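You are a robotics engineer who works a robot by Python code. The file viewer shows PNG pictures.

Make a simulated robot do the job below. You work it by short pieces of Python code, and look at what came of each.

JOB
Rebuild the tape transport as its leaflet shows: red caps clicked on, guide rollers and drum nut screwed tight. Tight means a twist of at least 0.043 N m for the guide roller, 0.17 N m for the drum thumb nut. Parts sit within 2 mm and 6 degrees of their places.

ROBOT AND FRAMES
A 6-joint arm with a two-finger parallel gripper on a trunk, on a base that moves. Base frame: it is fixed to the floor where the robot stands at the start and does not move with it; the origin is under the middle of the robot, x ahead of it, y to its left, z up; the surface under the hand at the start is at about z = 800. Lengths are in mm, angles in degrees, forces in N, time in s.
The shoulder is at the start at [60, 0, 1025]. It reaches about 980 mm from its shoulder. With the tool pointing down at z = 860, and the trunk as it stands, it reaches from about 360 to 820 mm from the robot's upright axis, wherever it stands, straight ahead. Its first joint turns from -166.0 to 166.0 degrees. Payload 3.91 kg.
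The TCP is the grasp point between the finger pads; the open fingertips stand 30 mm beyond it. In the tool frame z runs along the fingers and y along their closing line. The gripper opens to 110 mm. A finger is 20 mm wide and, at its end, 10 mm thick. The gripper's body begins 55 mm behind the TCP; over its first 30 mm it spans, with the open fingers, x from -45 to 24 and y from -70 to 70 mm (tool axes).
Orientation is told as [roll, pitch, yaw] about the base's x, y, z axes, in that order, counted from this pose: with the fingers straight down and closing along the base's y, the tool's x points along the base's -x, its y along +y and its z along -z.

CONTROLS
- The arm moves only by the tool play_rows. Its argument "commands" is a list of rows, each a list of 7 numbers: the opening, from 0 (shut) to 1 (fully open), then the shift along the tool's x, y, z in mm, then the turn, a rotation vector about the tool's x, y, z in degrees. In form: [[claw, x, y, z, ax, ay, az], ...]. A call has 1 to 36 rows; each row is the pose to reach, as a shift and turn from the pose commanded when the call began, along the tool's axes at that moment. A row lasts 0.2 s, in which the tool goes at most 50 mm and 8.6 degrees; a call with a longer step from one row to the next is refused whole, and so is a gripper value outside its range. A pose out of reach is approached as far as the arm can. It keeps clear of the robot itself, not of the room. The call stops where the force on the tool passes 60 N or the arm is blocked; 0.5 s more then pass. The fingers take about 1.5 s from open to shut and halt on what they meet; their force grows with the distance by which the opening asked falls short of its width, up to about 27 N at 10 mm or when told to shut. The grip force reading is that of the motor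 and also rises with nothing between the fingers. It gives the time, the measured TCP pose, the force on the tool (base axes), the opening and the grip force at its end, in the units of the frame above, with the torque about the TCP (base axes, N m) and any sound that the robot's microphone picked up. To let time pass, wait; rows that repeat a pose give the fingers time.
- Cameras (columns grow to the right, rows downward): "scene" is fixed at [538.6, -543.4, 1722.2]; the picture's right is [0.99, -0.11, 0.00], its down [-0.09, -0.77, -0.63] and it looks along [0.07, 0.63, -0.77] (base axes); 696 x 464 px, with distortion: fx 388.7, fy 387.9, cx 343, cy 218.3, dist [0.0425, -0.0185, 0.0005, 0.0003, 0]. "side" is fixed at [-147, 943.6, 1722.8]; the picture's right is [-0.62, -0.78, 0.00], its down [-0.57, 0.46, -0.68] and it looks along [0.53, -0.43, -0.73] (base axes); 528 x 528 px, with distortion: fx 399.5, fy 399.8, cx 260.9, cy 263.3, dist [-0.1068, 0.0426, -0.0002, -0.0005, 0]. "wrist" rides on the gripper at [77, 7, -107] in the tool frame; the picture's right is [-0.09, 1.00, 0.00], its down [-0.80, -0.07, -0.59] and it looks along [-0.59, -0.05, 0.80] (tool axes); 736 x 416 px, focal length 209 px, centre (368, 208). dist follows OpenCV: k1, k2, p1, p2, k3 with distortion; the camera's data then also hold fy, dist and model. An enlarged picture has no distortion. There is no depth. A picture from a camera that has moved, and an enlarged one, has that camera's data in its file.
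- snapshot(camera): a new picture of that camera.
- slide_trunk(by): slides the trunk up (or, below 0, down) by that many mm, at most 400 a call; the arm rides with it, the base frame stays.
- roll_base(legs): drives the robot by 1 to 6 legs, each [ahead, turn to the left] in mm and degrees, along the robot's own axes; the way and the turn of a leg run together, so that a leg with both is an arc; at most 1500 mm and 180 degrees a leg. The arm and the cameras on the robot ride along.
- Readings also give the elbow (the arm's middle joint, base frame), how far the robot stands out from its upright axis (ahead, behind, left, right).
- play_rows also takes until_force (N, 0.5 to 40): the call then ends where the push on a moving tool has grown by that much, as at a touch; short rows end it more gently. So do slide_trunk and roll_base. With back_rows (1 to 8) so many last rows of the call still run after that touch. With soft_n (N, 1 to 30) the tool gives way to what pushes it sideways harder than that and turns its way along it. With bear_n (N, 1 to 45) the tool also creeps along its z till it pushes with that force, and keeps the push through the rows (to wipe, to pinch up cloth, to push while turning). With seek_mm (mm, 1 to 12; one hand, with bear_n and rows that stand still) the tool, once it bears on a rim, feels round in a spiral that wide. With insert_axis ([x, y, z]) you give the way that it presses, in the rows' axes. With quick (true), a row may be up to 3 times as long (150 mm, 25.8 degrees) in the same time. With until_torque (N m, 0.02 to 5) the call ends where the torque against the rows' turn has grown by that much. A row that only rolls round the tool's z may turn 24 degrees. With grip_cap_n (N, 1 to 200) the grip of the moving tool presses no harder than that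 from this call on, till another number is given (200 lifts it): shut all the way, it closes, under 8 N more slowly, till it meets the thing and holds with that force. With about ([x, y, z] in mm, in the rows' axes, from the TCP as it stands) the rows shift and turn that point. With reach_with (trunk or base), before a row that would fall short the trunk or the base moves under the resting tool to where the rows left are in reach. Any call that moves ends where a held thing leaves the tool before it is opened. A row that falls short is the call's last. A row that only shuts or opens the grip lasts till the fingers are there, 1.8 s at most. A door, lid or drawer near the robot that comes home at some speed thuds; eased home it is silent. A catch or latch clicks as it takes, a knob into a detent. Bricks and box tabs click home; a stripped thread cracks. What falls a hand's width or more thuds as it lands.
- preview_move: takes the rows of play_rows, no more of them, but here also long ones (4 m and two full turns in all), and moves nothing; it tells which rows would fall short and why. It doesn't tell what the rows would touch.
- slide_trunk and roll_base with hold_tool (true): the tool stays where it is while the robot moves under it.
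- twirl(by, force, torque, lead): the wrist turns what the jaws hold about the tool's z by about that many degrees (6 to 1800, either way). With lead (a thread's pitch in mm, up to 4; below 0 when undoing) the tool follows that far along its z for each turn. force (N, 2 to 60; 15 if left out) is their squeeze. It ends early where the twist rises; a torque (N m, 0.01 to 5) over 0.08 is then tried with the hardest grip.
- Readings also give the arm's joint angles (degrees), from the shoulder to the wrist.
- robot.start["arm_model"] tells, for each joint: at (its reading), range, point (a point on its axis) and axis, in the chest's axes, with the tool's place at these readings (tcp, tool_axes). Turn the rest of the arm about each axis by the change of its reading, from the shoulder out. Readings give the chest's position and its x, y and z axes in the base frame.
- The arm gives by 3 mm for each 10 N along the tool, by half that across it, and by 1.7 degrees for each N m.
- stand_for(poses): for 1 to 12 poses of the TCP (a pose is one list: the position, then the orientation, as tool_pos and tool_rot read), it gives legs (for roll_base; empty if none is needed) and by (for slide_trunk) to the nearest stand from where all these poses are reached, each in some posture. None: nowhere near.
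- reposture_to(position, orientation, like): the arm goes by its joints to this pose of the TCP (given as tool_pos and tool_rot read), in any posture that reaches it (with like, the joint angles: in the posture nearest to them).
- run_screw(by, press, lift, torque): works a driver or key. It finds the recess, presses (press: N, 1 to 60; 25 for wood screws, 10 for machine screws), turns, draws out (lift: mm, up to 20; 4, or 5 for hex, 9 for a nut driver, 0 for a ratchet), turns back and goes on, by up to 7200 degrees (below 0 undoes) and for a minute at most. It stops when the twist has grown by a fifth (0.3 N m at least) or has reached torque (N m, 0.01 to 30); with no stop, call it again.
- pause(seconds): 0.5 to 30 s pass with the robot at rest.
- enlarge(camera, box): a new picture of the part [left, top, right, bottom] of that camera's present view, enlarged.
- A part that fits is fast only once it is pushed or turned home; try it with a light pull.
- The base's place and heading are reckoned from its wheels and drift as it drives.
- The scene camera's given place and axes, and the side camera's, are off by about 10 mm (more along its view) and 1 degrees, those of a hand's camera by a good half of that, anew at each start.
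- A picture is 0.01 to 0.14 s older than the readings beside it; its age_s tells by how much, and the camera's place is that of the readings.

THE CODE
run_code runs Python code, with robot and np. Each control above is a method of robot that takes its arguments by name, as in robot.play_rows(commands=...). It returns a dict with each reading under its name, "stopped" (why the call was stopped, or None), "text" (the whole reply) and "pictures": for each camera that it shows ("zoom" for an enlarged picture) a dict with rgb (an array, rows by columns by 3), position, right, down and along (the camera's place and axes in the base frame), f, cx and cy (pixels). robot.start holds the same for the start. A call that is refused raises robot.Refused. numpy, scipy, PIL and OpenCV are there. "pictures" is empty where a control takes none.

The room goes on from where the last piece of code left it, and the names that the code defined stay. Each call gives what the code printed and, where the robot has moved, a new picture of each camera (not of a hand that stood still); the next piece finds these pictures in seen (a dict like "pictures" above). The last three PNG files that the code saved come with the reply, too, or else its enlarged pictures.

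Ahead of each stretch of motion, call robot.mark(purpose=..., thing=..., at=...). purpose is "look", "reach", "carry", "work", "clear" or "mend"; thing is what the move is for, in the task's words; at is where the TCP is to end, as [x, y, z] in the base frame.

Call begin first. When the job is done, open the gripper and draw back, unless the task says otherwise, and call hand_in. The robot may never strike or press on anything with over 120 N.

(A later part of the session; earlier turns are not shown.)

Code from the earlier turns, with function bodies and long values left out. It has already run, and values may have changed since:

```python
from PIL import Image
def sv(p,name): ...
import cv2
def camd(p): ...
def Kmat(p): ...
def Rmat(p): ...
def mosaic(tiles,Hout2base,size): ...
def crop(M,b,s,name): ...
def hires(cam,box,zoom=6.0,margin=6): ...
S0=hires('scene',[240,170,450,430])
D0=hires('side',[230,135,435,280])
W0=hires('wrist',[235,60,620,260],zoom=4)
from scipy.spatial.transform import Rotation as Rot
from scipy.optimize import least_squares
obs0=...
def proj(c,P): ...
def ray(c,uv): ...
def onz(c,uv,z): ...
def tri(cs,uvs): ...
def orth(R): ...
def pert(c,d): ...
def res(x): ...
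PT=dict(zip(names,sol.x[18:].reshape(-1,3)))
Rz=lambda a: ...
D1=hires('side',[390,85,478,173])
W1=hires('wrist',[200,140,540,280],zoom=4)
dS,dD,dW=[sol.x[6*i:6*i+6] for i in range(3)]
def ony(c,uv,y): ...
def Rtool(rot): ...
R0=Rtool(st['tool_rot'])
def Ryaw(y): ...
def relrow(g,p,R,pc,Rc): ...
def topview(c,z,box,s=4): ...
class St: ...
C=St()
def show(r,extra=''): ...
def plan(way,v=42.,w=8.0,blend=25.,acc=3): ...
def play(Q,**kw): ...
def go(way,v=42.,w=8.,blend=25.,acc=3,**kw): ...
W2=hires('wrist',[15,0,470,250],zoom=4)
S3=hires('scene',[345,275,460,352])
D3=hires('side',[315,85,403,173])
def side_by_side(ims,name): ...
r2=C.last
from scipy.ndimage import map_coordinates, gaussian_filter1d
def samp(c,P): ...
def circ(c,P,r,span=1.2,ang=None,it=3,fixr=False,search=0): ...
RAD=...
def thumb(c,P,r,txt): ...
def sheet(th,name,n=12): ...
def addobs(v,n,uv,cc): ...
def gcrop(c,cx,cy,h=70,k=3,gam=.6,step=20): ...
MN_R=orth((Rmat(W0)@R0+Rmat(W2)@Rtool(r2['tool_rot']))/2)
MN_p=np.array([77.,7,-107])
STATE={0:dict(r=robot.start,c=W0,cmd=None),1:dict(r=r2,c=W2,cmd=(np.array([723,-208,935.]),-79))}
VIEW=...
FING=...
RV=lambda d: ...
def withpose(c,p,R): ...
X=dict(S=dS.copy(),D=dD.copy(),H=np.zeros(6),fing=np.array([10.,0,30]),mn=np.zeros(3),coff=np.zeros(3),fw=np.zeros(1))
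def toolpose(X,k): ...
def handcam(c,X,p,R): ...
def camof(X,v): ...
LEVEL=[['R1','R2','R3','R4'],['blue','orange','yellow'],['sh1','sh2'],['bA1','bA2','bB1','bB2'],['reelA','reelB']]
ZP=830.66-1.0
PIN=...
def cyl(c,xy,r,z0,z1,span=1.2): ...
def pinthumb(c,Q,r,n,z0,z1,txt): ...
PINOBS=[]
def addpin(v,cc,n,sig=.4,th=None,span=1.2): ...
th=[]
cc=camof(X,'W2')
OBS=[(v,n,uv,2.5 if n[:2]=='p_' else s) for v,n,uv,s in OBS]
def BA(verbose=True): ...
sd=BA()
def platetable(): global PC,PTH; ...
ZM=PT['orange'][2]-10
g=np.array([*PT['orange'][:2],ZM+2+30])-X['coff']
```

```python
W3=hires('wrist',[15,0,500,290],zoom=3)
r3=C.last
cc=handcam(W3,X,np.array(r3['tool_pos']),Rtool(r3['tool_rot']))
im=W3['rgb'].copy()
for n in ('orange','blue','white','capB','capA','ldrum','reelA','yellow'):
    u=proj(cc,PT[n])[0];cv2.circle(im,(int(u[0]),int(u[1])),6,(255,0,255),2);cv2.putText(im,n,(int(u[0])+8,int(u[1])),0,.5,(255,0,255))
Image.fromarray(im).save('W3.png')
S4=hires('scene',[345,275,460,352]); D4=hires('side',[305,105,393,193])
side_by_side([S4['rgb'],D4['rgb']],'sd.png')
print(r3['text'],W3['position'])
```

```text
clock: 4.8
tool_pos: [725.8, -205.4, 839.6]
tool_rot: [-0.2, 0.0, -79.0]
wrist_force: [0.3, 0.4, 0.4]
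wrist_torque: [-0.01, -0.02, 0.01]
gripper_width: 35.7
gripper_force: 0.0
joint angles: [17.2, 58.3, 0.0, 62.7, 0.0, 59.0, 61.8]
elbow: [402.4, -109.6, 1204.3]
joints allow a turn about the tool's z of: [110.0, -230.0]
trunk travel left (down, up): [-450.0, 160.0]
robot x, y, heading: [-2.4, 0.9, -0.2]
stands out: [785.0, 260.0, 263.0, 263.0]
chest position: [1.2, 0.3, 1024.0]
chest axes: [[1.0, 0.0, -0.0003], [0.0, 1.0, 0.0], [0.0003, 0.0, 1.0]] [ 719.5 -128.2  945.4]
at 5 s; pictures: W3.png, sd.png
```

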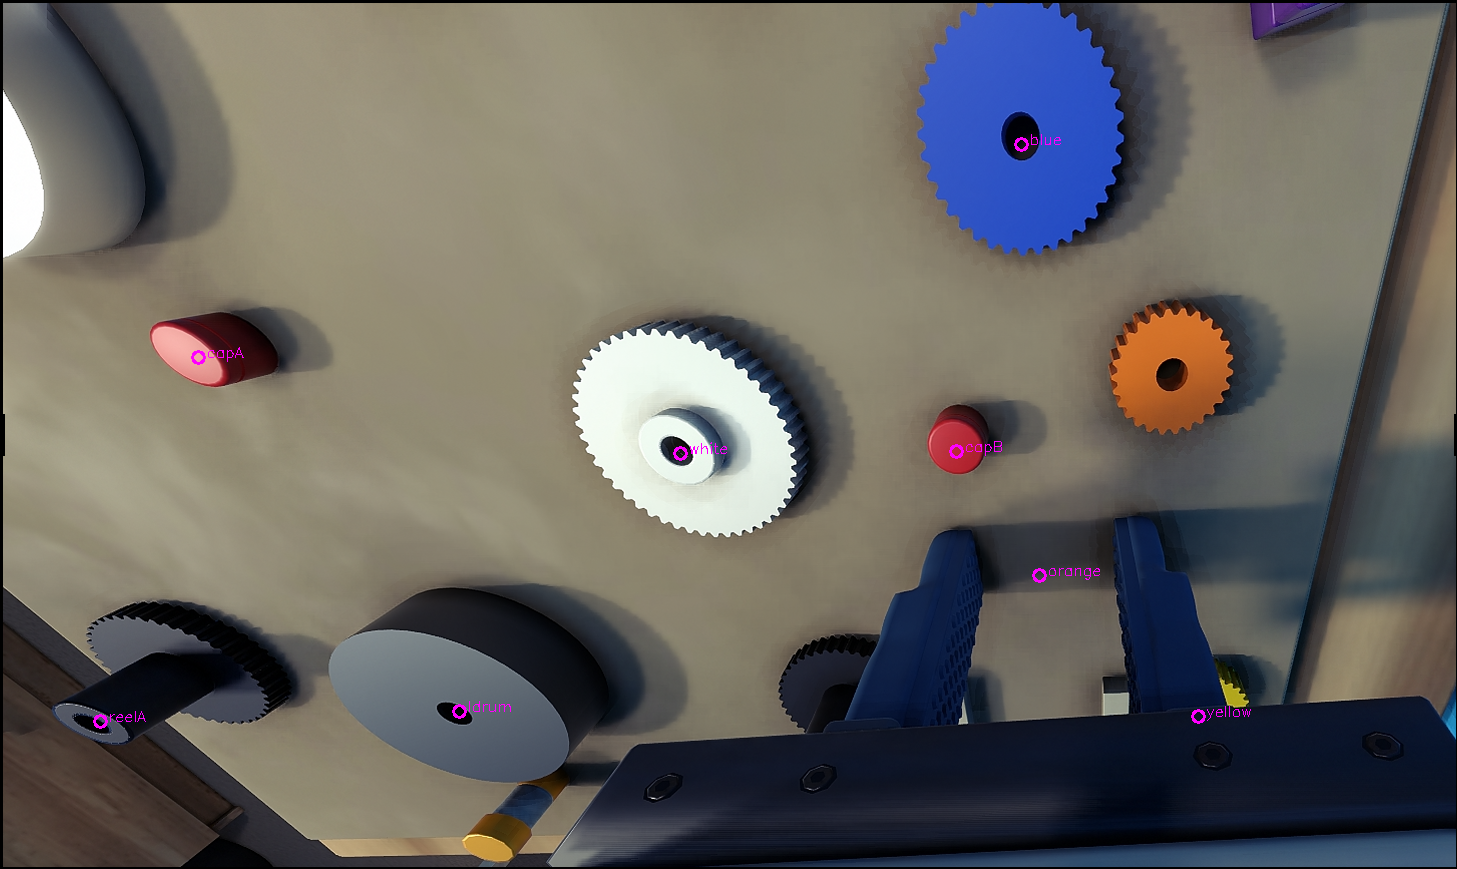

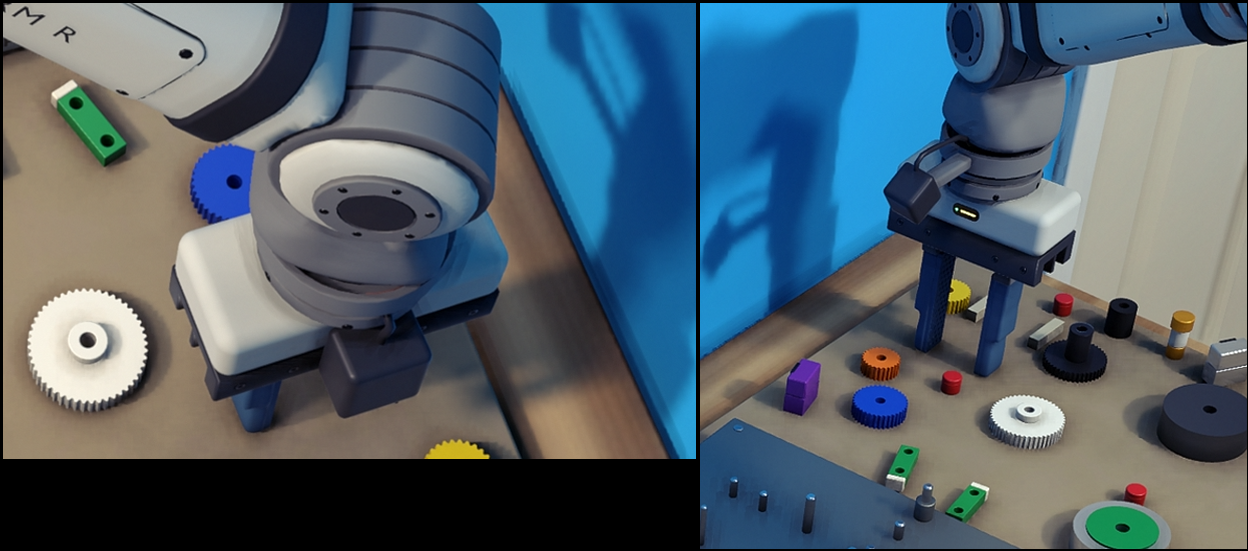

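```python
from scipy.spatial import ConvexHull
FEAT=set(RAD)-{'orange'}   # circles that lie still
def occluded(cc,p,R,w,P,held=0):
    """is P hidden by the gripper (seen from the wrist camera)?"""
    a=R.T@(cc['position']-p);b=R.T@(P-p);t=np.linspace(0,1,200)[:,None];q=a+(b-a)*t
    body=(q[:,2]<-53)&(q[:,2]>-110)&(q[:,0]<27)&(abs(q[:,1])<82)
    fing=(q[:,2]>-55)&(q[:,2]<31)&(abs(q[:,0])<13)&(abs(q[:,1])>w/2-3)&(abs(q[:,1])<w/2+np.where(q[:,2]<12,19,14))
    h=(q[:,2]>10)&(q[:,2]<33)&(np.hypot(q[:,0],q[:,1])<held+3) if held else False
    return bool((body|fing|h).any())
def inimg(cc,P,m=12):
    u=proj(cc,P);H_,W_=cc['rgb'].shape[:2]
    return bool(((u[:,0]>m)&(u[:,0]<W_-m)&(u[:,1]>m)&(u[:,1]<H_-m)).all() and ((np.atleast_2d(P)-cc['position'])@cc['along']>20).all())
PINFREE=set(PIN)
NV=[10]
def look(Wc=None,held=0,add=False,skip=(),box=(15,0,720,250),zoom=3,sheetname=None,verbose=True):
    """pose of the tool from the wrist picture; returns dict(cam,p,R)"""
    if Wc is None: Wc=hires('wrist',list(box),zoom=zoom)
    r=C.last;pr=np.array(r['tool_pos']);Rr=Rtool(r['tool_rot'])
    Rc=orth(Rmat(Wc)).T@MN_R;pc=Wc['position']-Rc@(MN_p+X['mn'])
    pri=(pr+pc)/2 if r['stopped'] else (pr+pc+C.p+X['coff'])/3
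    Rp=orth(Rr+Rc);d=np.zeros(6);w=r['gripper_width'];v=f'W{NV[0]}';NV[0]+=1
    for it in range(2):
        p,R=pri+d[:3],RV(d[3:])@Rp;cc=handcam(Wc,X,p,R);ob=[];po=[];th=[]
        for n in FEAT:
            P=PT[n];rr=RAD[n];ring=P+rr*np.array([[1,0,0],[-1,0,0],[0,1,0],[0,-1,0]])
            if n in skip or not inimg(cc,ring,8) or any(occluded(cc,p,R,w,q,held) for q in ring): continue
            Q,r_,e,q=circ(cc,P,rr,span=.8,search=2.1 if it==0 else 0)
            ok=q>.6 and abs(r_-rr)<.7
            th.append(thumb(cc,Q,r_,f'{n} {r_:.2f} {q:.1f}'+('' if ok else ' X')))
            px=cc['f']/np.linalg.norm(P-cc['position'])
            if ok: ob.append((v,n,proj(cc,Q)[0],max(.3,px*(.3 if n[:3]=='cap' or n=='nut' else .2 if n[0]=='R' else .08))*(1 if q>.85 else 2)))
        for n in PINFREE:
            rr,a,b=PIN[n];E=np.array([[*PT[n][:2],ZP+a],[*PT[n][:2],ZP+b]])
            if n in skip or not inimg(cc,E,25) or any(occluded(cc,p,R,w,q,held) for q in E): continue
            dd=E[0]-cc['position']
            if np.hypot(*dd[:2])<.15*abs(dd[2]): continue
            o=addpin(v,cc,n,sig=max(.4,.08*cc['f']/np.linalg.norm(dd)),th=th,span=2.0 if it==0 else .7)
            if o[7]>4: po.append(o)
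        def f(d):
            c2=handcam(Wc,X,pri+d[:3],RV(d[3:])@Rp);e=[d[:3]/.8,d[3:]/.12]
            for o in ob: e.append((proj(c2,PT[o[1]])[0]-o[2])/o[3])
            for o in po: e.append([(proj(c2,[*PT[o[1]][:2],o[2]])[0]-o[3])@o[4]/o[5]])
            return np.concatenate(e)
        s=least_squares(f,d,loss='soft_l1');s=least_squares(f,s.x,loss='cauchy',f_scale=2);d=s.x
    p,R=pri+d[:3],RV(d[3:])@Rp;cc=handcam(Wc,X,p,R)
    e=s.fun[6:];k=len(ob)
    good=[o for i,o in enumerate(ob) if np.hypot(*e[2*i:2*i+2])<5];goodp=[o for i,o in enumerate(po) if abs(e[2*k+i])<5]
    sdv=np.sqrt(np.diag(np.linalg.inv(s.jac.T@s.jac)))
    rot=Rot.from_matrix(R@np.diag([-1.,1,-1])).as_euler('xyz',degrees=True)
    if verbose: print(v,'tool',p,rot,'-cmd',p-C.p,'sd',sdv[:3],'n',len(good),'/',len(ob),len(goodp),'/',len(po),'med',np.median(abs(e)).round(2) if len(e) else None)
    if sheetname and th: sheet(th,sheetname)
    if add:
        k=max(STATE)+1;STATE[k]=dict(r=r,c=Wc,cmd=None if r['stopped'] or add=='nocmd' else (C.p.copy(),C.yaw));VIEW[v]=(Wc,'W',k)
        X[('T',k)]=np.r_[p-pr,np.degrees(Rot.from_matrix(R@Rr.T).as_rotvec())];OBS.extend(good);PINOBS.extend(goodp)
    return dict(cam=cc,p=p,R=R,W=Wc,v=v,sd=sdv)
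L=look(W3,add=True,sheetname='th.png')
P=onz(L['cam'],(1172,374),PT['orange'][2]);P,rr,e,q=circ(L['cam'],P,3.3);print(P,rr,e,q)
D4c=pert(D4,X['D']);Q=circ(D4c,P,3.3,search=1.5);print(Q)
ORANGE=P
```

```text
W10 tool [ 725.78 -206.45  838.67] [ -0.03  -0.   -79.11] -cmd [ 0.93  0.31 -2.32] sd [0.06 0.06 0.21] n 5 / 5 0 / 0 med 0.08
[ 748.02 -154.31  817.83] 3.3274504676849057 0.0173443651317361 1.0
(array([ 748.21, -154.46,  817.83]), np.float64(3.062405389924841), np.float64(0.09275935866687557), np.float64(0.7916666666666666))
at 5 s; pictures: th.png
```

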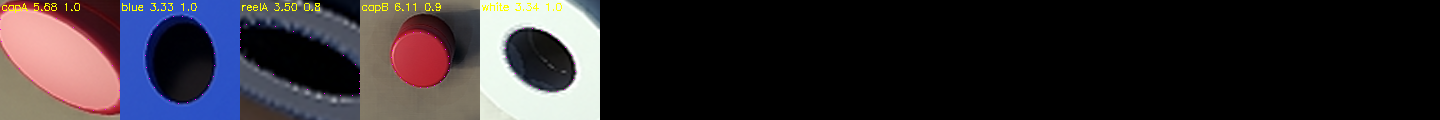

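```python
sd=BA(False);print(X['H'],X['coff'],PT['blue']);ZM=PT['blue'][2]-10
ORANGE=circ(camof(X,L['v']),[*ORANGE[:2],ZM+10],3.3)[0]
off=toolpose(X,max(STATE))[0]-C.p;print(off,ORANGE)
g=np.array([*ORANGE[:2],ZM+2+30])-off
robot.mark(purpose='reach',thing='orange gear',at=[float(a) for a in g])
r=go([(C.p[0],C.p[1],g[2]+30,-79,38),(g[0],g[1],g[2]+30,-79,38),(*g,-79,38)],v=25,blend=12)
L=look(sheetname='th.png');sv(L['W'],'W.png')
P=circ(L['cam'],ORANGE,3.3,search=2)[0];print(P,'in tool',L['R'].T@(P-L['p']))
```

```text
[  7.06   4.53 -10.71   0.07   0.57  -0.19] [ 0.14  0.69 -1.38] [ 713.21 -117.61  818.22]
[ 0.84  0.65 -1.9 ] [ 747.86 -154.02  818.22]
 t 7.0 pos [747.8, -153.1, 841.5] rot [-0.2, -0.1, -79.0] cmd [ 747.02 -154.67  842.12] -79.0 F [1.5, -0.4, -0.3] T [-0.04, 0.01, -0.01] w 37.5 0.0 stop: None
W11 tool [ 746.98 -153.36  841.06] [ -0.06   0.02 -79.13] -cmd [-0.04  1.31 -1.06] sd [0.07 0.08 0.19] n 7 / 7 0 / 0 med 0.31
[ 747.86 -154.1   818.22] in tool [-0.9   0.75 22.84]
at 7 s; pictures: scene, wrist, side, th.png
```

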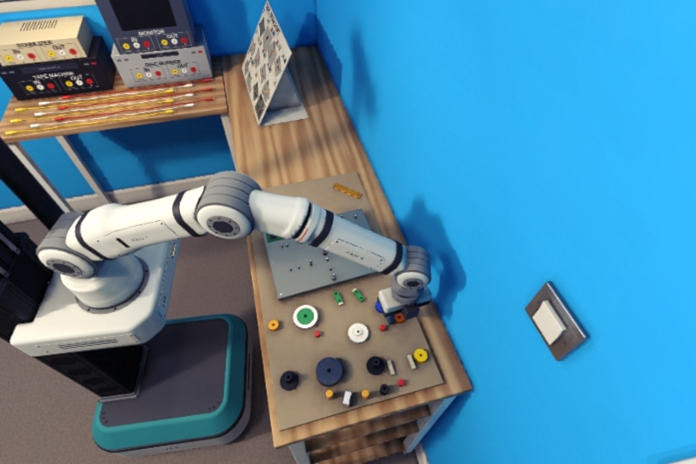

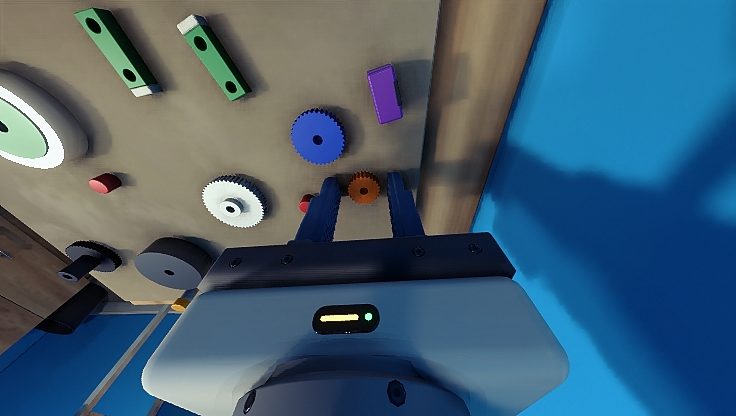

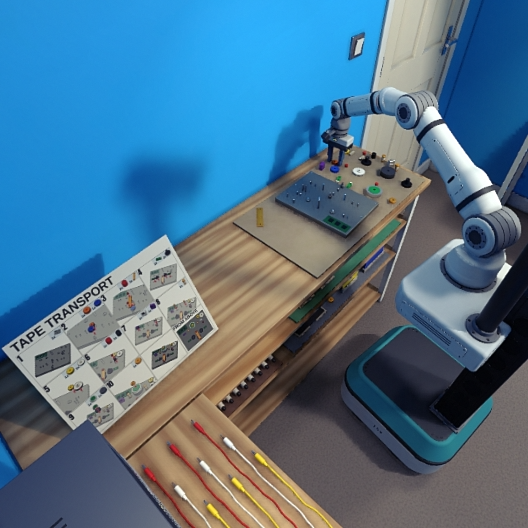

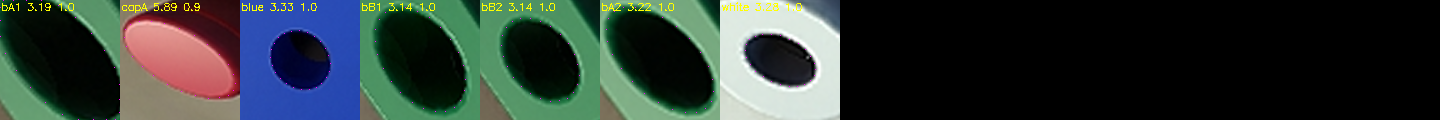

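```python
L=look(L['W'],add=True,verbose=False);LP=L
def grip(w,**kw):
    r=play(np.array([[*C.p,C.yaw,w]]),**kw);show(r);return r
r=grip(14)
robot.mark(purpose='carry',thing='orange gear',at=[float(PT['p_or'][0]),float(PT['p_or'][1]),862.5])
yaw=PTH-90
t=np.array([*PT['p_or'][:2],ZP+11.5+5+32.8])-Ryaw(yaw)@[-.9,0,0]-X['coff']
r=go([(C.p[0],C.p[1],910,-79,14),(t[0],t[1],915,yaw,14),(*t,yaw,14)],blend=30)
L=look(held=14,add=True,sheetname='th.png');sv(L['W'],'W.png')
```

```text
t 7.8 pos [748.0, -153.1, 841.2] rot [-0.2, -0.1, -79.0] cmd [ 747.02 -154.67  842.12] -79.0 F [0.1, 0.3, 0.2] T [-0.03, -0.03, 0.0] w 24.2 27.2 stop: None
   > mean force: [0.34, 0.18, 0.06]
 t 10.5 pos [587.6, 24.0, 878.7] rot [-0.2, -0.1, -79.0] cmd [587.02  23.88 880.34] -79.1 F [-0.3, 0.0, -0.1] T [-0.01, 0.02, 0.02] w 24.2 26.6 stop: None
W13 tool [587.24  24.88 879.14] [ -0.15  -0.11 -79.06] -cmd [ 0.23  1.01 -1.2 ] sd [0.08 0.09 0.17] n 2 / 2 13 / 13 med 0.37
at 11 s; pictures: scene, wrist, side, th.png
```

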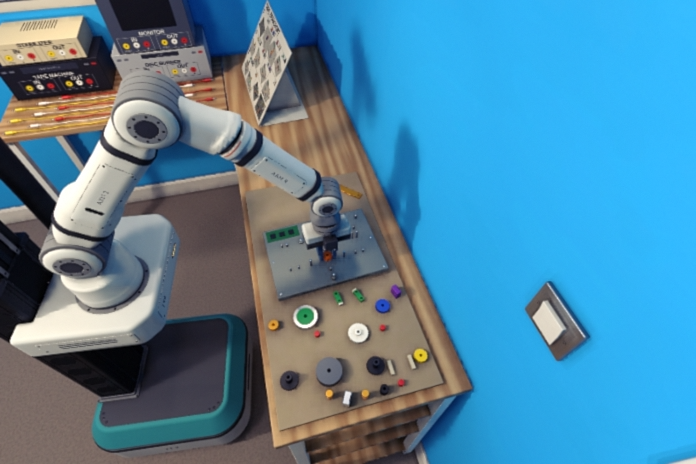

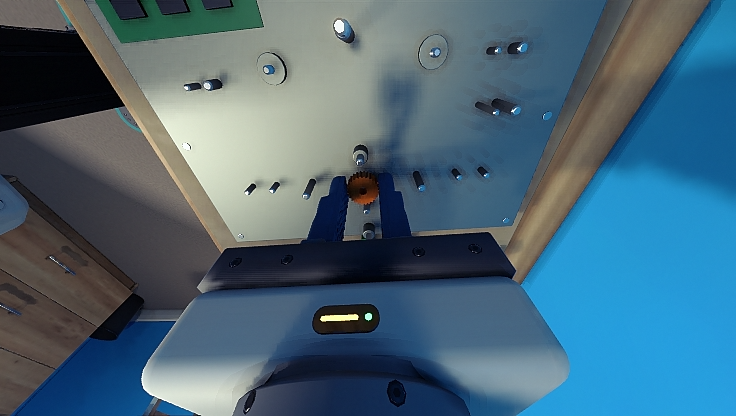

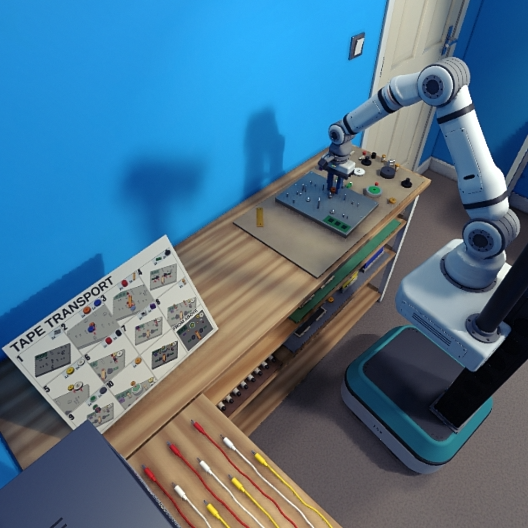

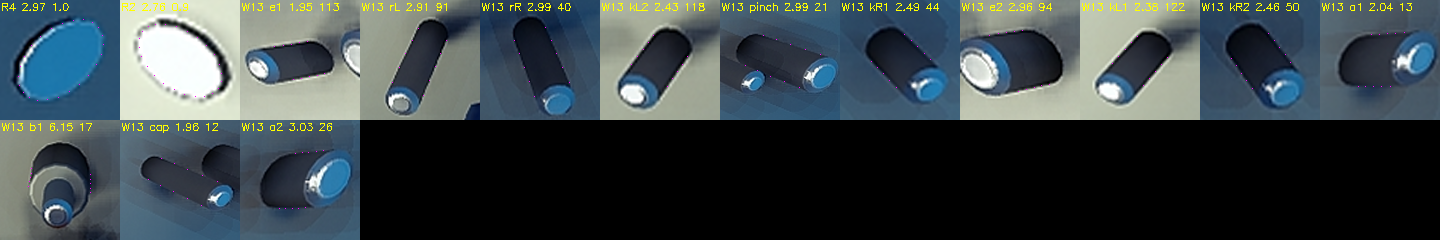

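```python
sd=BA();platetable()
k=max(STATE);p,R=toolpose(X,k);cc=camof(X,L['v'])
def fixed(cam,P,zoom=6):
    c0={'scene':S0,'side':D0}[cam];b=robot.start['pictures'][cam]
    bb=pert(b,X['S' if cam=='scene' else 'D']);q=(np.array(P)-bb['position'])@Rmat(bb).T
    u=cv2.projectPoints(q[None],np.zeros(3),np.zeros(3),Kmat(b),np.array(b['dist']))[0].ravel()
    h,w=b['rgb'].shape[:2];tw,th=int(w/zoom),int(round(h/zoom))
    x=int(np.clip(u[0]-tw/2,0,w-tw));y=int(np.clip(u[1]-th/2,0,h-th))
    z=robot.enlarge(camera=cam,box=[x,y,x+tw,y+th])['pictures']['zoom']
    return pert(camd(z),X['S' if cam=='scene' else 'D'])
def wzoom(P,p,R,zoom=6):
    b=robot.start['pictures']['wrist'];u=proj(handcam(b,X,p,R),P)[0];tw,th=int(736/zoom),int(416/zoom)
    x=int(np.clip(u[0]-tw/2,0,736-tw));y=int(np.clip(u[1]-th/2,0,416-th))
    return handcam(camd(robot.enlarge(camera='wrist',box=[x,y,x+tw,y+th])['pictures']['zoom']),X,p,R)
G=p+R@[-.9,0,22.84]
cw=wzoom(G,p,R);cs_=fixed('scene',G);cd=fixed('side',G)
th=[]
for c in (cw,cs_,cd):
    o=circ(c,G,3.3,search=1.5);print(o,R.T@(o[0]-p));th.append(thumb(c,o[0],o[1],''))
print('pin',PT['p_or'],'tool',p)
side_by_side([cw['rgb'],cs_['rgb'],cd['rgb']],'z.png');sheet(th,'th.png',3)
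```

```text
rms 0.4005432702220148
S [14.15 -8.86 -6.39 -0.19 -0.44 -0.45] +- [1.34 1.21 1.42 0.08 0.07 0.07]
D [-5.48  0.66 -0.45  0.49  0.33  0.07] +- [1.97 2.05 1.83 0.06 0.05 0.08]
H [  7.07   4.46 -10.74   0.05   0.57  -0.2 ] +- [0.29 0.23 0.45 0.06 0.07 0.07]
fing [ 9.85  0.76 30.01] +- [0.08 0.11 0.3 ]
mn [0.98 0.8  0.74] +- [0.43 0.43 0.45]
coff [ 0.23  0.81 -1.27] +- [0.43 0.43 0.44]
fw [-0.02] +- [0.48]
('T', 0) [ 0.39  0.58 -0.28 -0.02  0.02  0.07] +- [0.45 0.44 0.43 0.06 0.07 0.04]
('T', 1) [ 0.27  0.77  0.77 -0.05  0.06  0.01] +- [0.35 0.35 0.37 0.07 0.06 0.04]
('T', 2) [ 0.04 -0.79 -0.46  0.05 -0.13 -0.07] +- [0.35 0.34 0.38 0.08 0.06 0.05]
('T', 3) [-0.68 -0.29 -0.48  0.07 -0.07 -0.09] +- [0.36 0.35 0.39 0.07 0.07 0.05]
('T', 4) [-0.3   0.63  0.36  0.01 -0.05 -0.04] +- [0.39 0.41 0.39 0.08 0.07 0.05]
S0 med 0.42 []
D0 med 0.45 []
W0 med 0.34 []
W2 med 0.08 []
W10 med 0.05 []
W12 med 0.04 []
W13 med 0.24 []
S0 pins med 0.02 []
D0 pins med 0.03 []
W0 pins med 0.04 []
W13 pins med 0.02 []
plate [580.02  61.26 831.11] 10.937723426684704
R1 [-140.11  -99.97    0.02]; R2 [-140.15   -0.04    0.  ]; R3 [ 140.12 -100.05    0.03]; R4 [140.15   0.04  -0.  ]; p_drum [ 0.15 58.08 45.95]; p_gL [-51.93  45.47   9.99]; p_gR [52.34 45.78  9.92]; p_yel [82.3  90.15 13.85]; p_wh [120.37  78.11  14.27]; p_e1 [-106.96   40.02   10.  ]; p_e2 [-92.92  40.04  10.85]; p_a1 [88.27 43.1   9.64]; p_a2 [102.35  43.12   9.85]; p_cap [87.79 12.02 26.31]; p_pinch [100.28  12.06  25.69]; p_b1 [  0.12 -15.99  21.81]; p_or [  0.08 -38.48  10.37]; p_bl [  0.15 -69.98  10.33]; p_b2 [  0.09 -97.97  21.32]; p_rL [-45.89 -39.84  24.81]; p_rR [ 46.13 -39.95  24.59]; p_kL1 [-100.94  -39.96   11.34]; p_kL2 [-78.9  -39.93  11.5 ]; p_kR2 [ 79.22 -40.07  11.01]; p_kR1 [101.25 -40.04  11.02]; 
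(array([587.47,  23.56, 856.23]), np.float64(3.290502274511114), np.float64(0.05283793562028791), np.float64(0.875)) [-1.03  0.02 22.84]
(array([587.58,  23.86, 856.23]), np.float64(3.193107830028512), np.float64(0.048579656080581415), np.float64(1.0)) [-0.76  0.19 22.84]
(array([587.62,  23.69, 856.23]), np.float64(3.1047592601552343), np.float64(0.0459038501140908), np.float64(0.9861111111111112)) [-0.94  0.2  22.84]
pin [587.4   23.5  841.48] tool [587.3   24.63 879.06]
at 11 s; pictures: z.png, th.png
```

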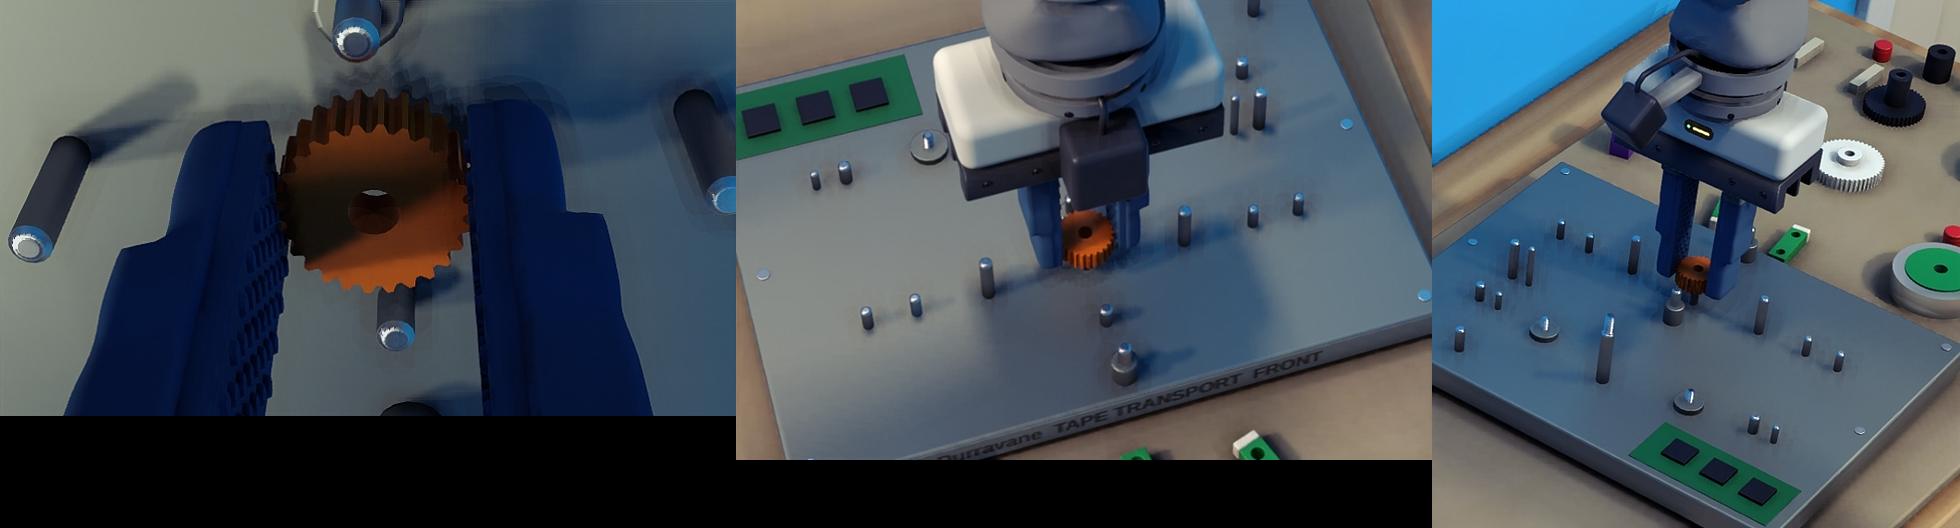

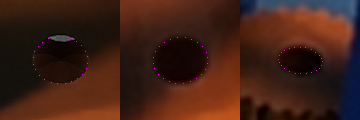

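```python
ZP=830.2
def line(d,step=4.,g=None,**kw):
    d=np.array(d,float);n=max(1,int(np.ceil(np.linalg.norm(d)/step)))
    Q=np.array([[*(C.p+d*(i+1)/n),C.yaw,C.g if g is None else g] for i in range(n)])
    r=play(Q,**kw);show(r);return r
r=line([-.15,-.2,-16.8],until_force=8)
L=look(held=14)
G=L['p']+L['R']@[-.9,0,22.84]
cw=wzoom(G,L['p'],L['R']);cs_=fixed('scene',G);cd=fixed('side',G)
side_by_side([cw['rgb'],cs_['rgb'],cd['rgb']],'z.png');print(G)
```

```text
t 12.0 pos [587.8, 23.7, 862.4] rot [-0.2, -0.1, -79.0] cmd [586.87  23.68 863.54] -79.1 F [-0.4, -0.1, 0.3] T [0.0, 0.0, -0.02] w 24.2 26.7 stop: None
W14 tool [586.97  23.92 863.4 ] [ -0.07  -0.08 -79.04] -cmd [ 0.11  0.25 -0.14] sd [0.06 0.06 0.14] n 2 / 2 13 / 13 med 0.15
[587.12  23.   840.56]
at 12 s; pictures: scene, wrist, side, z.png
```

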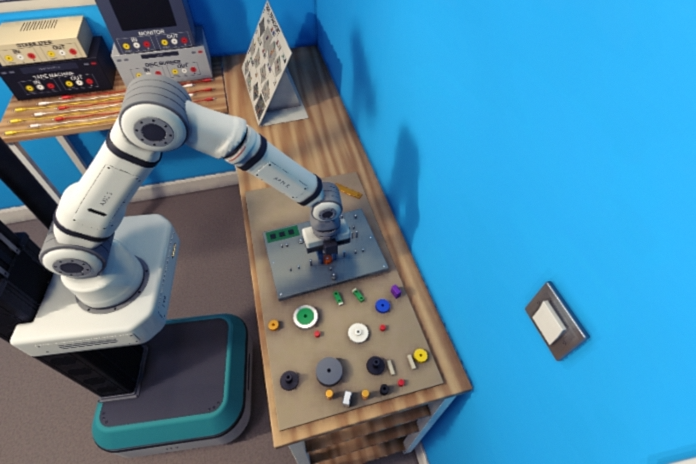

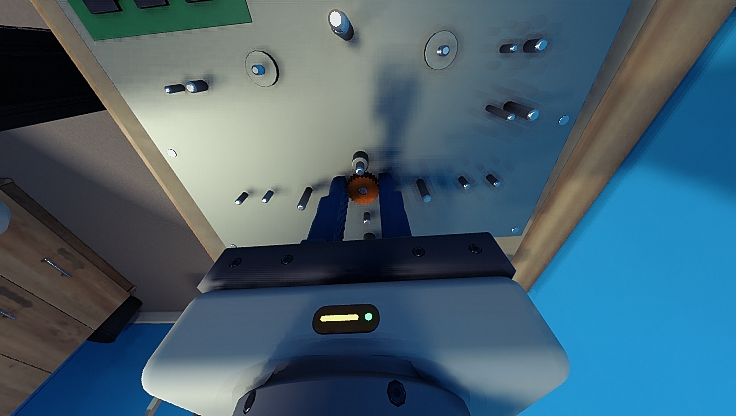

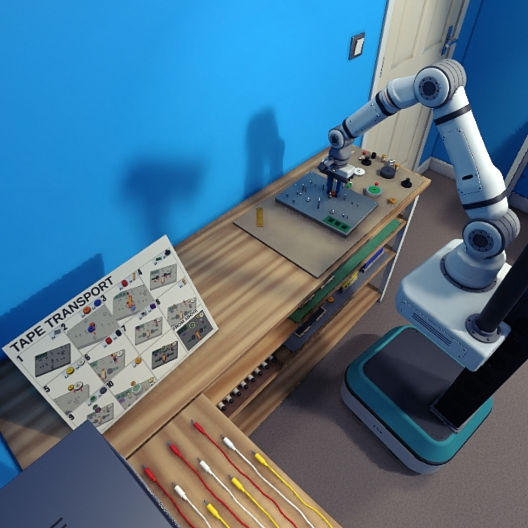

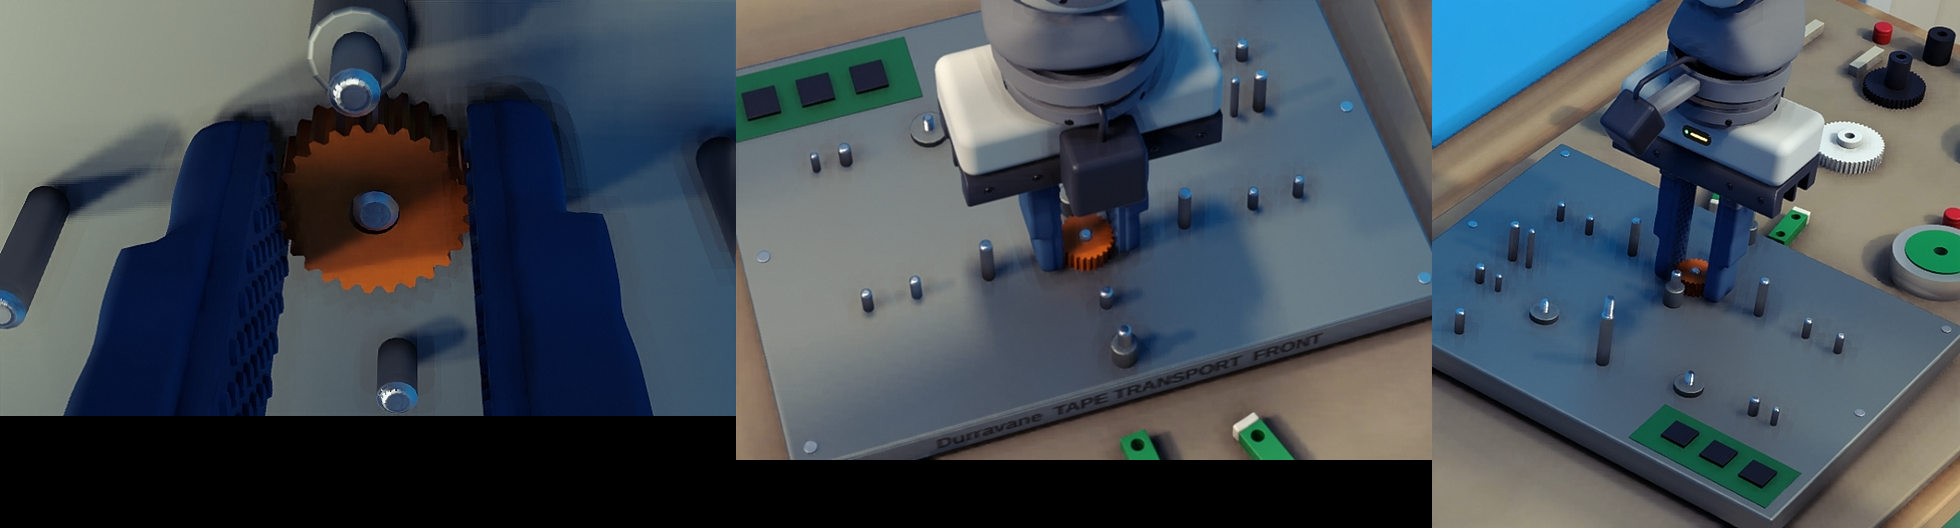

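```python
cS=camof(X,'S0');cD=camof(X,'D0');cP=camof(X,LP['v']);c2=camof(X,'W2')
def at(c,P,h=50,k=4,gam=.8):
    u=proj(c,P)[0];return gcrop(c,u[0],u[1],h,k,gam)
pu=np.array([752,-85,830.]);si=np.array([597,-326,830.])
sheet([at(cS,pu),at(cD,pu),at(cP,pu,100,2),at(cS,si),at(cD,si),at(c2,si,66.7,3)[:400,:400]],'f.png',3)
```

```text
Traceback (most recent call last):
  File "code26", line 6, in <module>
    sheet([at(cS,pu),at(cD,pu),at(cP,pu,100,2),at(cS,si),at(cD,si),at(c2,si,66.7,3)[:400,:400]],'f.png',3)
                                                                   ~~^^^^^^^^^^^^^^
  File "code26", line 4, in at
    u=proj(c,P)[0];return gcrop(c,u[0],u[1],h,k,gam)
                          ~~~~~^^^^^^^^^^^^^^^^^^^^^
  File "code16", line 9, in gcrop
    for x in range(-(-x0//step)*step,x0+2*h,step):
             ~~~~~^^^^^^^^^^^^^^^^^^^^^^^^^^^^^^^
TypeError: 'float' object cannot be interpreted as an integer
at 12 s; pictures: none, as the robot has not moved
```

```python
sheet([at(cS,pu),at(cD,pu),at(cP,pu,100,2),at(cS,si),at(cD,si),at(c2,si,50,4)],'f.png',3)
```

```text
at 12 s; pictures: f.png
```

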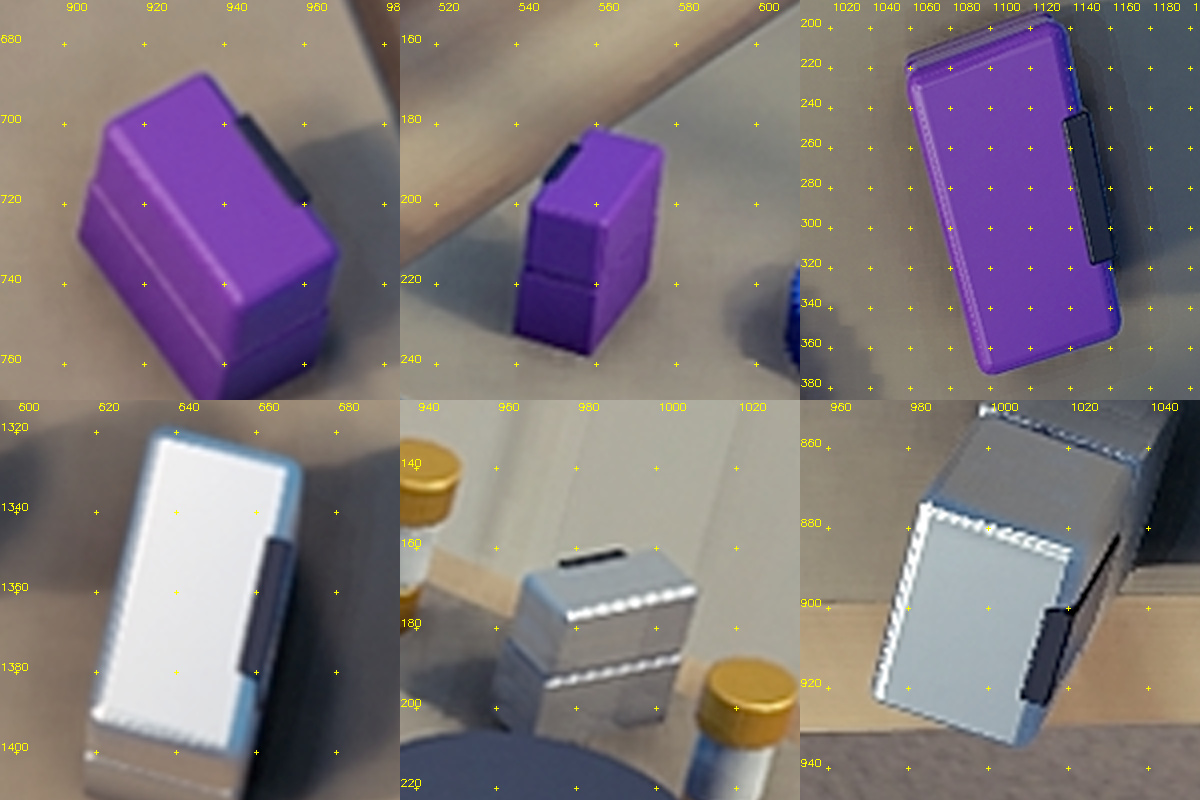

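```python
PUc=np.array([tri([cS,cP],[a,b]) for a,b in (((935,686),(1134,195)),((909,699),(1057,226)),((944,746),(1096,375)),((970,732),(1166,354)))])
SIc=np.array([tri([cS,c2],[a,b]) for a,b in (((672,1328),(1025,885)),((634,1318),(983,872)),((617,1392),(970,923)),((657,1403),(1011,936)))])
for Q in (PUc,SIc):
    d=Q[0]-Q[3]+Q[1]-Q[2];print(Q,Q.mean(0),np.linalg.norm(d)/2,np.linalg.norm(Q[0]-Q[1]+Q[3]-Q[2])/2,np.degrees(np.arctan2(d[1],d[0])))
ZM=PT['blue'][2]-10
def disc(P,r,z): 
    a=np.linspace(0,2*np.pi,48,endpoint=False);return (np.array(P[:2])+r*np.c_[np.cos(a),np.sin(a)],z)
def poly(Q,z):
    Q=np.array(Q)[:,:2];return (np.vstack([np.linspace(Q[i],Q[(i+1)%len(Q)],25) for i in range(len(Q))]),z)
def rect(P,ang,l,w,z):
    return poly([np.array(P[:2])+Rz(ang)[:2,:2]@[a*l/2,b*w/2] for a,b in((1,1),(1,-1),(-1,-1),(-1,1))],z)
def ang(a,b): return np.degrees(np.arctan2(b[1]-a[1],b[0]-a[0]))
OB={n:disc(PT[n],r,PT[n][2]) for n,r in dict(nut=12.5,udrum=30,ldrum=30,white=24,blue=18,yellow=15,pinch=10,capA=6.3,capB=6.3,capC=6.3,gA=7.5,gB=7.5).items()}
for n in('reelA','reelB'): OB[n]=disc(PT[n],8,PT[n][2]);OB[n+'d']=disc(PT[n],21,ZM+9)
OB['purple']=poly(PUc,PUc[:,2].mean());OB['silver']=poly(SIc,SIc[:,2].mean())
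OB['bA']=rect((PT['bA1']+PT['bA2'])/2,ang(PT['bA1'],PT['bA2']),44,12,ZM+9);OB['bB']=rect((PT['bB1']+PT['bB2'])/2,ang(PT['bB1'],PT['bB2']),44,12,ZM+9)
OB['blk1']=poly([onz(cS,u,ZM+8) for u in((883,1141),(901,1137),(929,1219),(909,1224))],ZM+8);OB['blk2']=poly([onz(cS,u,ZM+8) for u in((1004,1108),(1023,1104),(1054,1185),(1034,1190))],ZM+8)
OB['plate']=rect(PC,PTH,300,220,ZP)
for n in PIN: OB[n]=disc(PT[n],PIN[n][0],PT[n][2]+1)
for n in('p_gL','p_gR'): OB[n]=disc(PT[n],9,ZP+4);OB[n+'s']=disc(PT[n],2.5,ZP+12)
OB['orange']=disc(PT['p_or'],13,ZP+10)
def clear(p,yaw,w,ex=()):
    R=Ryaw(yaw)[:2,:2];out=[];zt=p[2]-30
    for n,(Q,z) in OB.items():
        if n in ex or z<zt-1: continue
        q=(Q-np.array(p[:2]))@R;t=16 if z>zt+15 else 10.5
        dx=np.maximum(abs(q[:,0])-10,0);dy=np.maximum(np.maximum(w/2-abs(q[:,1]),abs(q[:,1])-w/2-t),0)
        out.append((round(float(np.hypot(dx,dy).min()),1),n))
    return sorted(out)[:3]
g=np.array([*PT['blue'][:2],ZM+32.5])
for y in(-79,-90,-100,-110): print(y,clear(g,y,46,['blue']))
print(clear([*PT['p_bl'][:2],ZP+32.5],PTH-90,46))
```

```text
[[754.51 -70.85 833.66]
 [742.16 -76.36 834.64]
 [752.29 -99.62 833.89]
 [764.69 -94.44 833.93]] [753.41 -85.32 834.03] 25.52880184886263 13.489555005650478 113.43568207506117
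[[ 607.14 -316.19  833.27]
 [ 594.2  -311.43  833.77]
 [ 585.24 -335.33  833.74]
 [ 598.55 -340.4   833.54]] [ 596.28 -325.84  833.58] 25.603716738477267 14.021286223326058 69.95837477179599
-79 [(2.7, 'purple'), (15.9, 'bB'), (37.8, 'capB')]
-90 [(8.1, 'purple'), (10.8, 'bB'), (41.4, 'white')]
-100 [(8.9, 'bB'), (14.6, 'purple'), (45.7, 'white')]
-110 [(10.1, 'bB'), (20.3, 'purple'), (42.9, 'capB')]
[(18.2, 'p_rR'), (18.3, 'p_rL'), (18.4, 'orange')]
at 12 s; pictures: none, as the robot has not moved
```

```python
PINFREE-={'p_or'}
def mark(pu,th,at): robot.mark(purpose=pu,thing=th,at=[round(float(a),1) for a in at])
def trio(G,L,name='z.png'):
    cw=wzoom(G,L['p'],L['R']);cs_=fixed('scene',G);cd=fixed('side',G)
    side_by_side([cw['rgb'],cs_['rgb'],cd['rgb']],name);return cw,cs_,cd
mark('clear','orange gear',[C.p[0],C.p[1],900])
r=grip(33)
g=np.array([*PT['blue'][:2],ZM+32.5])-X['coff']
mark('reach','blue gear',g)
r=go([(C.p[0],C.p[1],910,C.yaw,36),(g[0],g[1],900,-100,46),(*g,-100,46)],blend=30)
L=look(add=True)
cw,cs_,cd=trio(PT['blue'],L)
P=circ(cw,PT['blue'],3.3,search=2);print(P,'in tool',L['R'].T@(P[0]-L['p']))
```

```text
t 12.6 pos [588.2, 23.7, 862.2] rot [-0.3, -0.1, -79.0] cmd [586.87  23.68 863.54] -79.1 F [-0.4, -0.4, -0.4] T [-0.01, 0.0, -0.02] w 33.4 0.1 stop: None
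   > mean force: [0.21, -0.18, -0.36]
 t 15.0 pos [714.7, -119.0, 841.0] rot [-0.2, -0.1, -100.0] cmd [ 713.08 -118.5   842.  ] -100.0 F [0.6, 0.6, -0.4] T [-0.01, -0.03, 0.0] w 45.6 0.0 stop: None
W15 tool [ 713.99 -118.75  840.98] [  -0.24   -0.05 -100.04] -cmd [ 0.91 -0.25 -1.03] sd [0.08 0.08 0.14] n 6 / 6 2 / 2 med 0.29
(array([ 713.32, -117.66,  818.24]), np.float64(3.3474162383869053), np.float64(0.019330154023113597), np.float64(1.0)) in tool [ 0.97 -0.75 22.74]
at 15 s; pictures: scene, wrist, side, z.png
```

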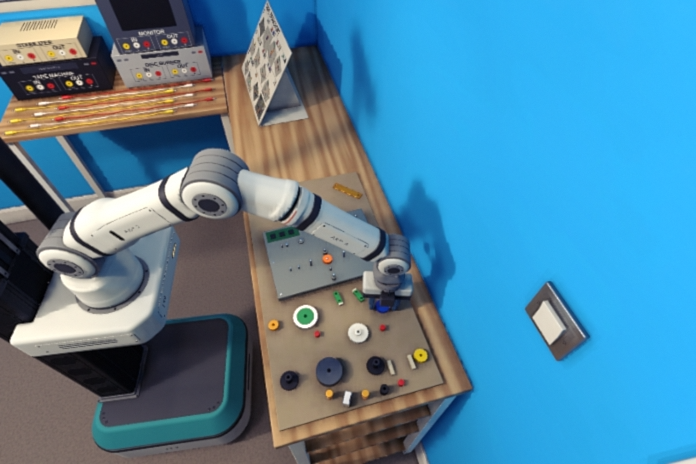

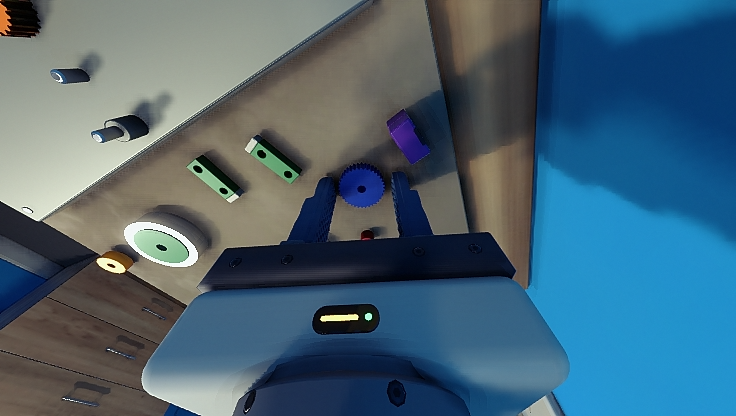

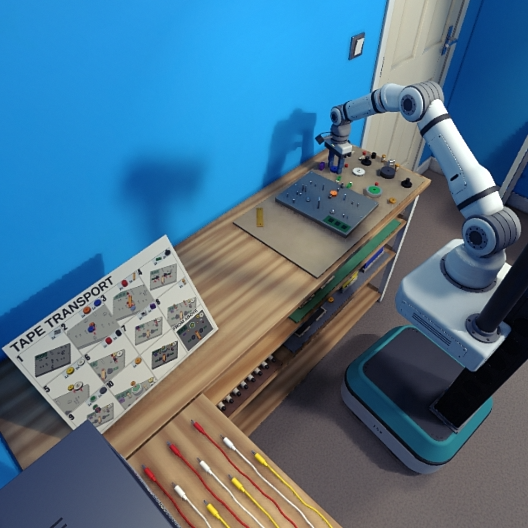

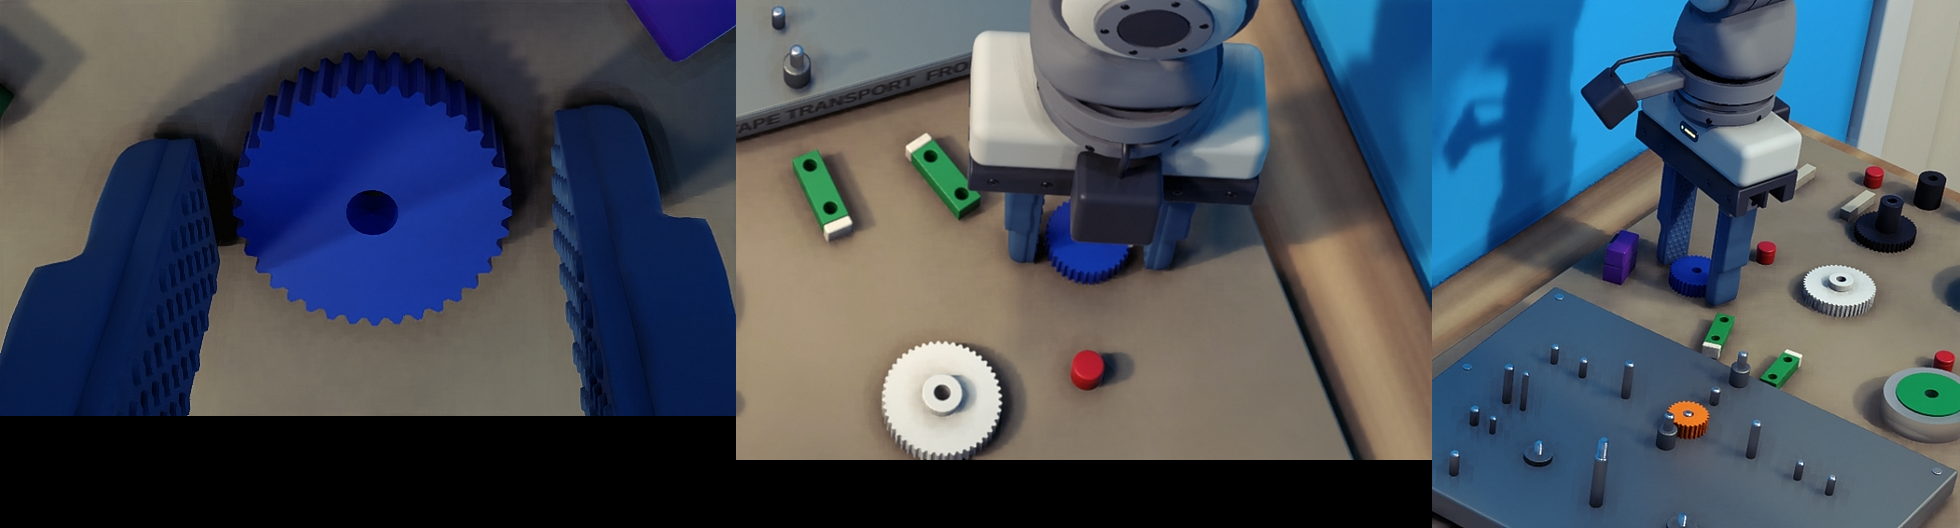

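```python
H_=np.array([.97,0,22.74]);FEAT-={'blue'};OB.pop('blue')
r=grip(24)
yaw=PTH-90
mark('carry','blue gear',[*PT['p_bl'][:2],863])
t=np.array([*PT['p_bl'][:2],ZP+12+4+10])-Ryaw(yaw)@H_-X['coff']
r=go([(C.p[0],C.p[1],910,C.yaw,C.g),(t[0],t[1],915,yaw,C.g),(*t,yaw,C.g)],blend=30)
L=look(held=19,add=True)
def inhand(L,H_,r,cams=(0,1,2),search=1.5,name='z.png'):
    G=L['p']+L['R']@H_;cs=trio(G,L,name);out=[]
    for i in cams:
        o=circ(cs[i],G,r,search=search);print(['wrist','scene','side'][i],o[0],'r %.2f q %.2f'%(o[1],o[3]),'tool',L['R'].T@(o[0]-L['p']));out.append(o[0])
    return out
o=inhand(L,H_,3.3);print('pin',PT['p_bl'])
```

```text
t 15.8 pos [715.1, -119.0, 840.7] rot [-0.2, -0.1, -100.0] cmd [ 713.08 -118.5   842.  ] -100.0 F [-0.8, -0.1, -0.1] T [-0.02, 0.0, 0.03] w 34.5 26.6 stop: None
   > mean force: [-0.13, -0.29, -0.02]
 t 18.0 pos [595.3, -9.1, 881.0] rot [-0.1, 0.0, -79.2] cmd [593.39  -9.18 880.21] -79.1 F [-1.1, 0.6, 1.2] T [0.01, -0.01, 0.01] w 34.5 27.6 stop: None
W16 tool [595.31  -8.22 879.83] [ -0.15   0.02 -79.18] -cmd [ 1.92  0.96 -0.38] sd [0.09 0.07 0.1 ] n 4 / 4 10 / 11 med 0.23
wrist [595.22  -7.67 857.09] r 3.33 q 0.85 tool [ 0.55  0.07 22.74]
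scene [595.24  -7.76 857.09] r 3.13 q 0.89 tool [ 0.46  0.07 22.74]
side [595.14  -7.35 857.09] r 3.11 q 0.96 tool [ 0.88  0.06 22.74]
pin [593.44  -7.42 841.44]
at 18 s; pictures: scene, wrist, side, z.png
```

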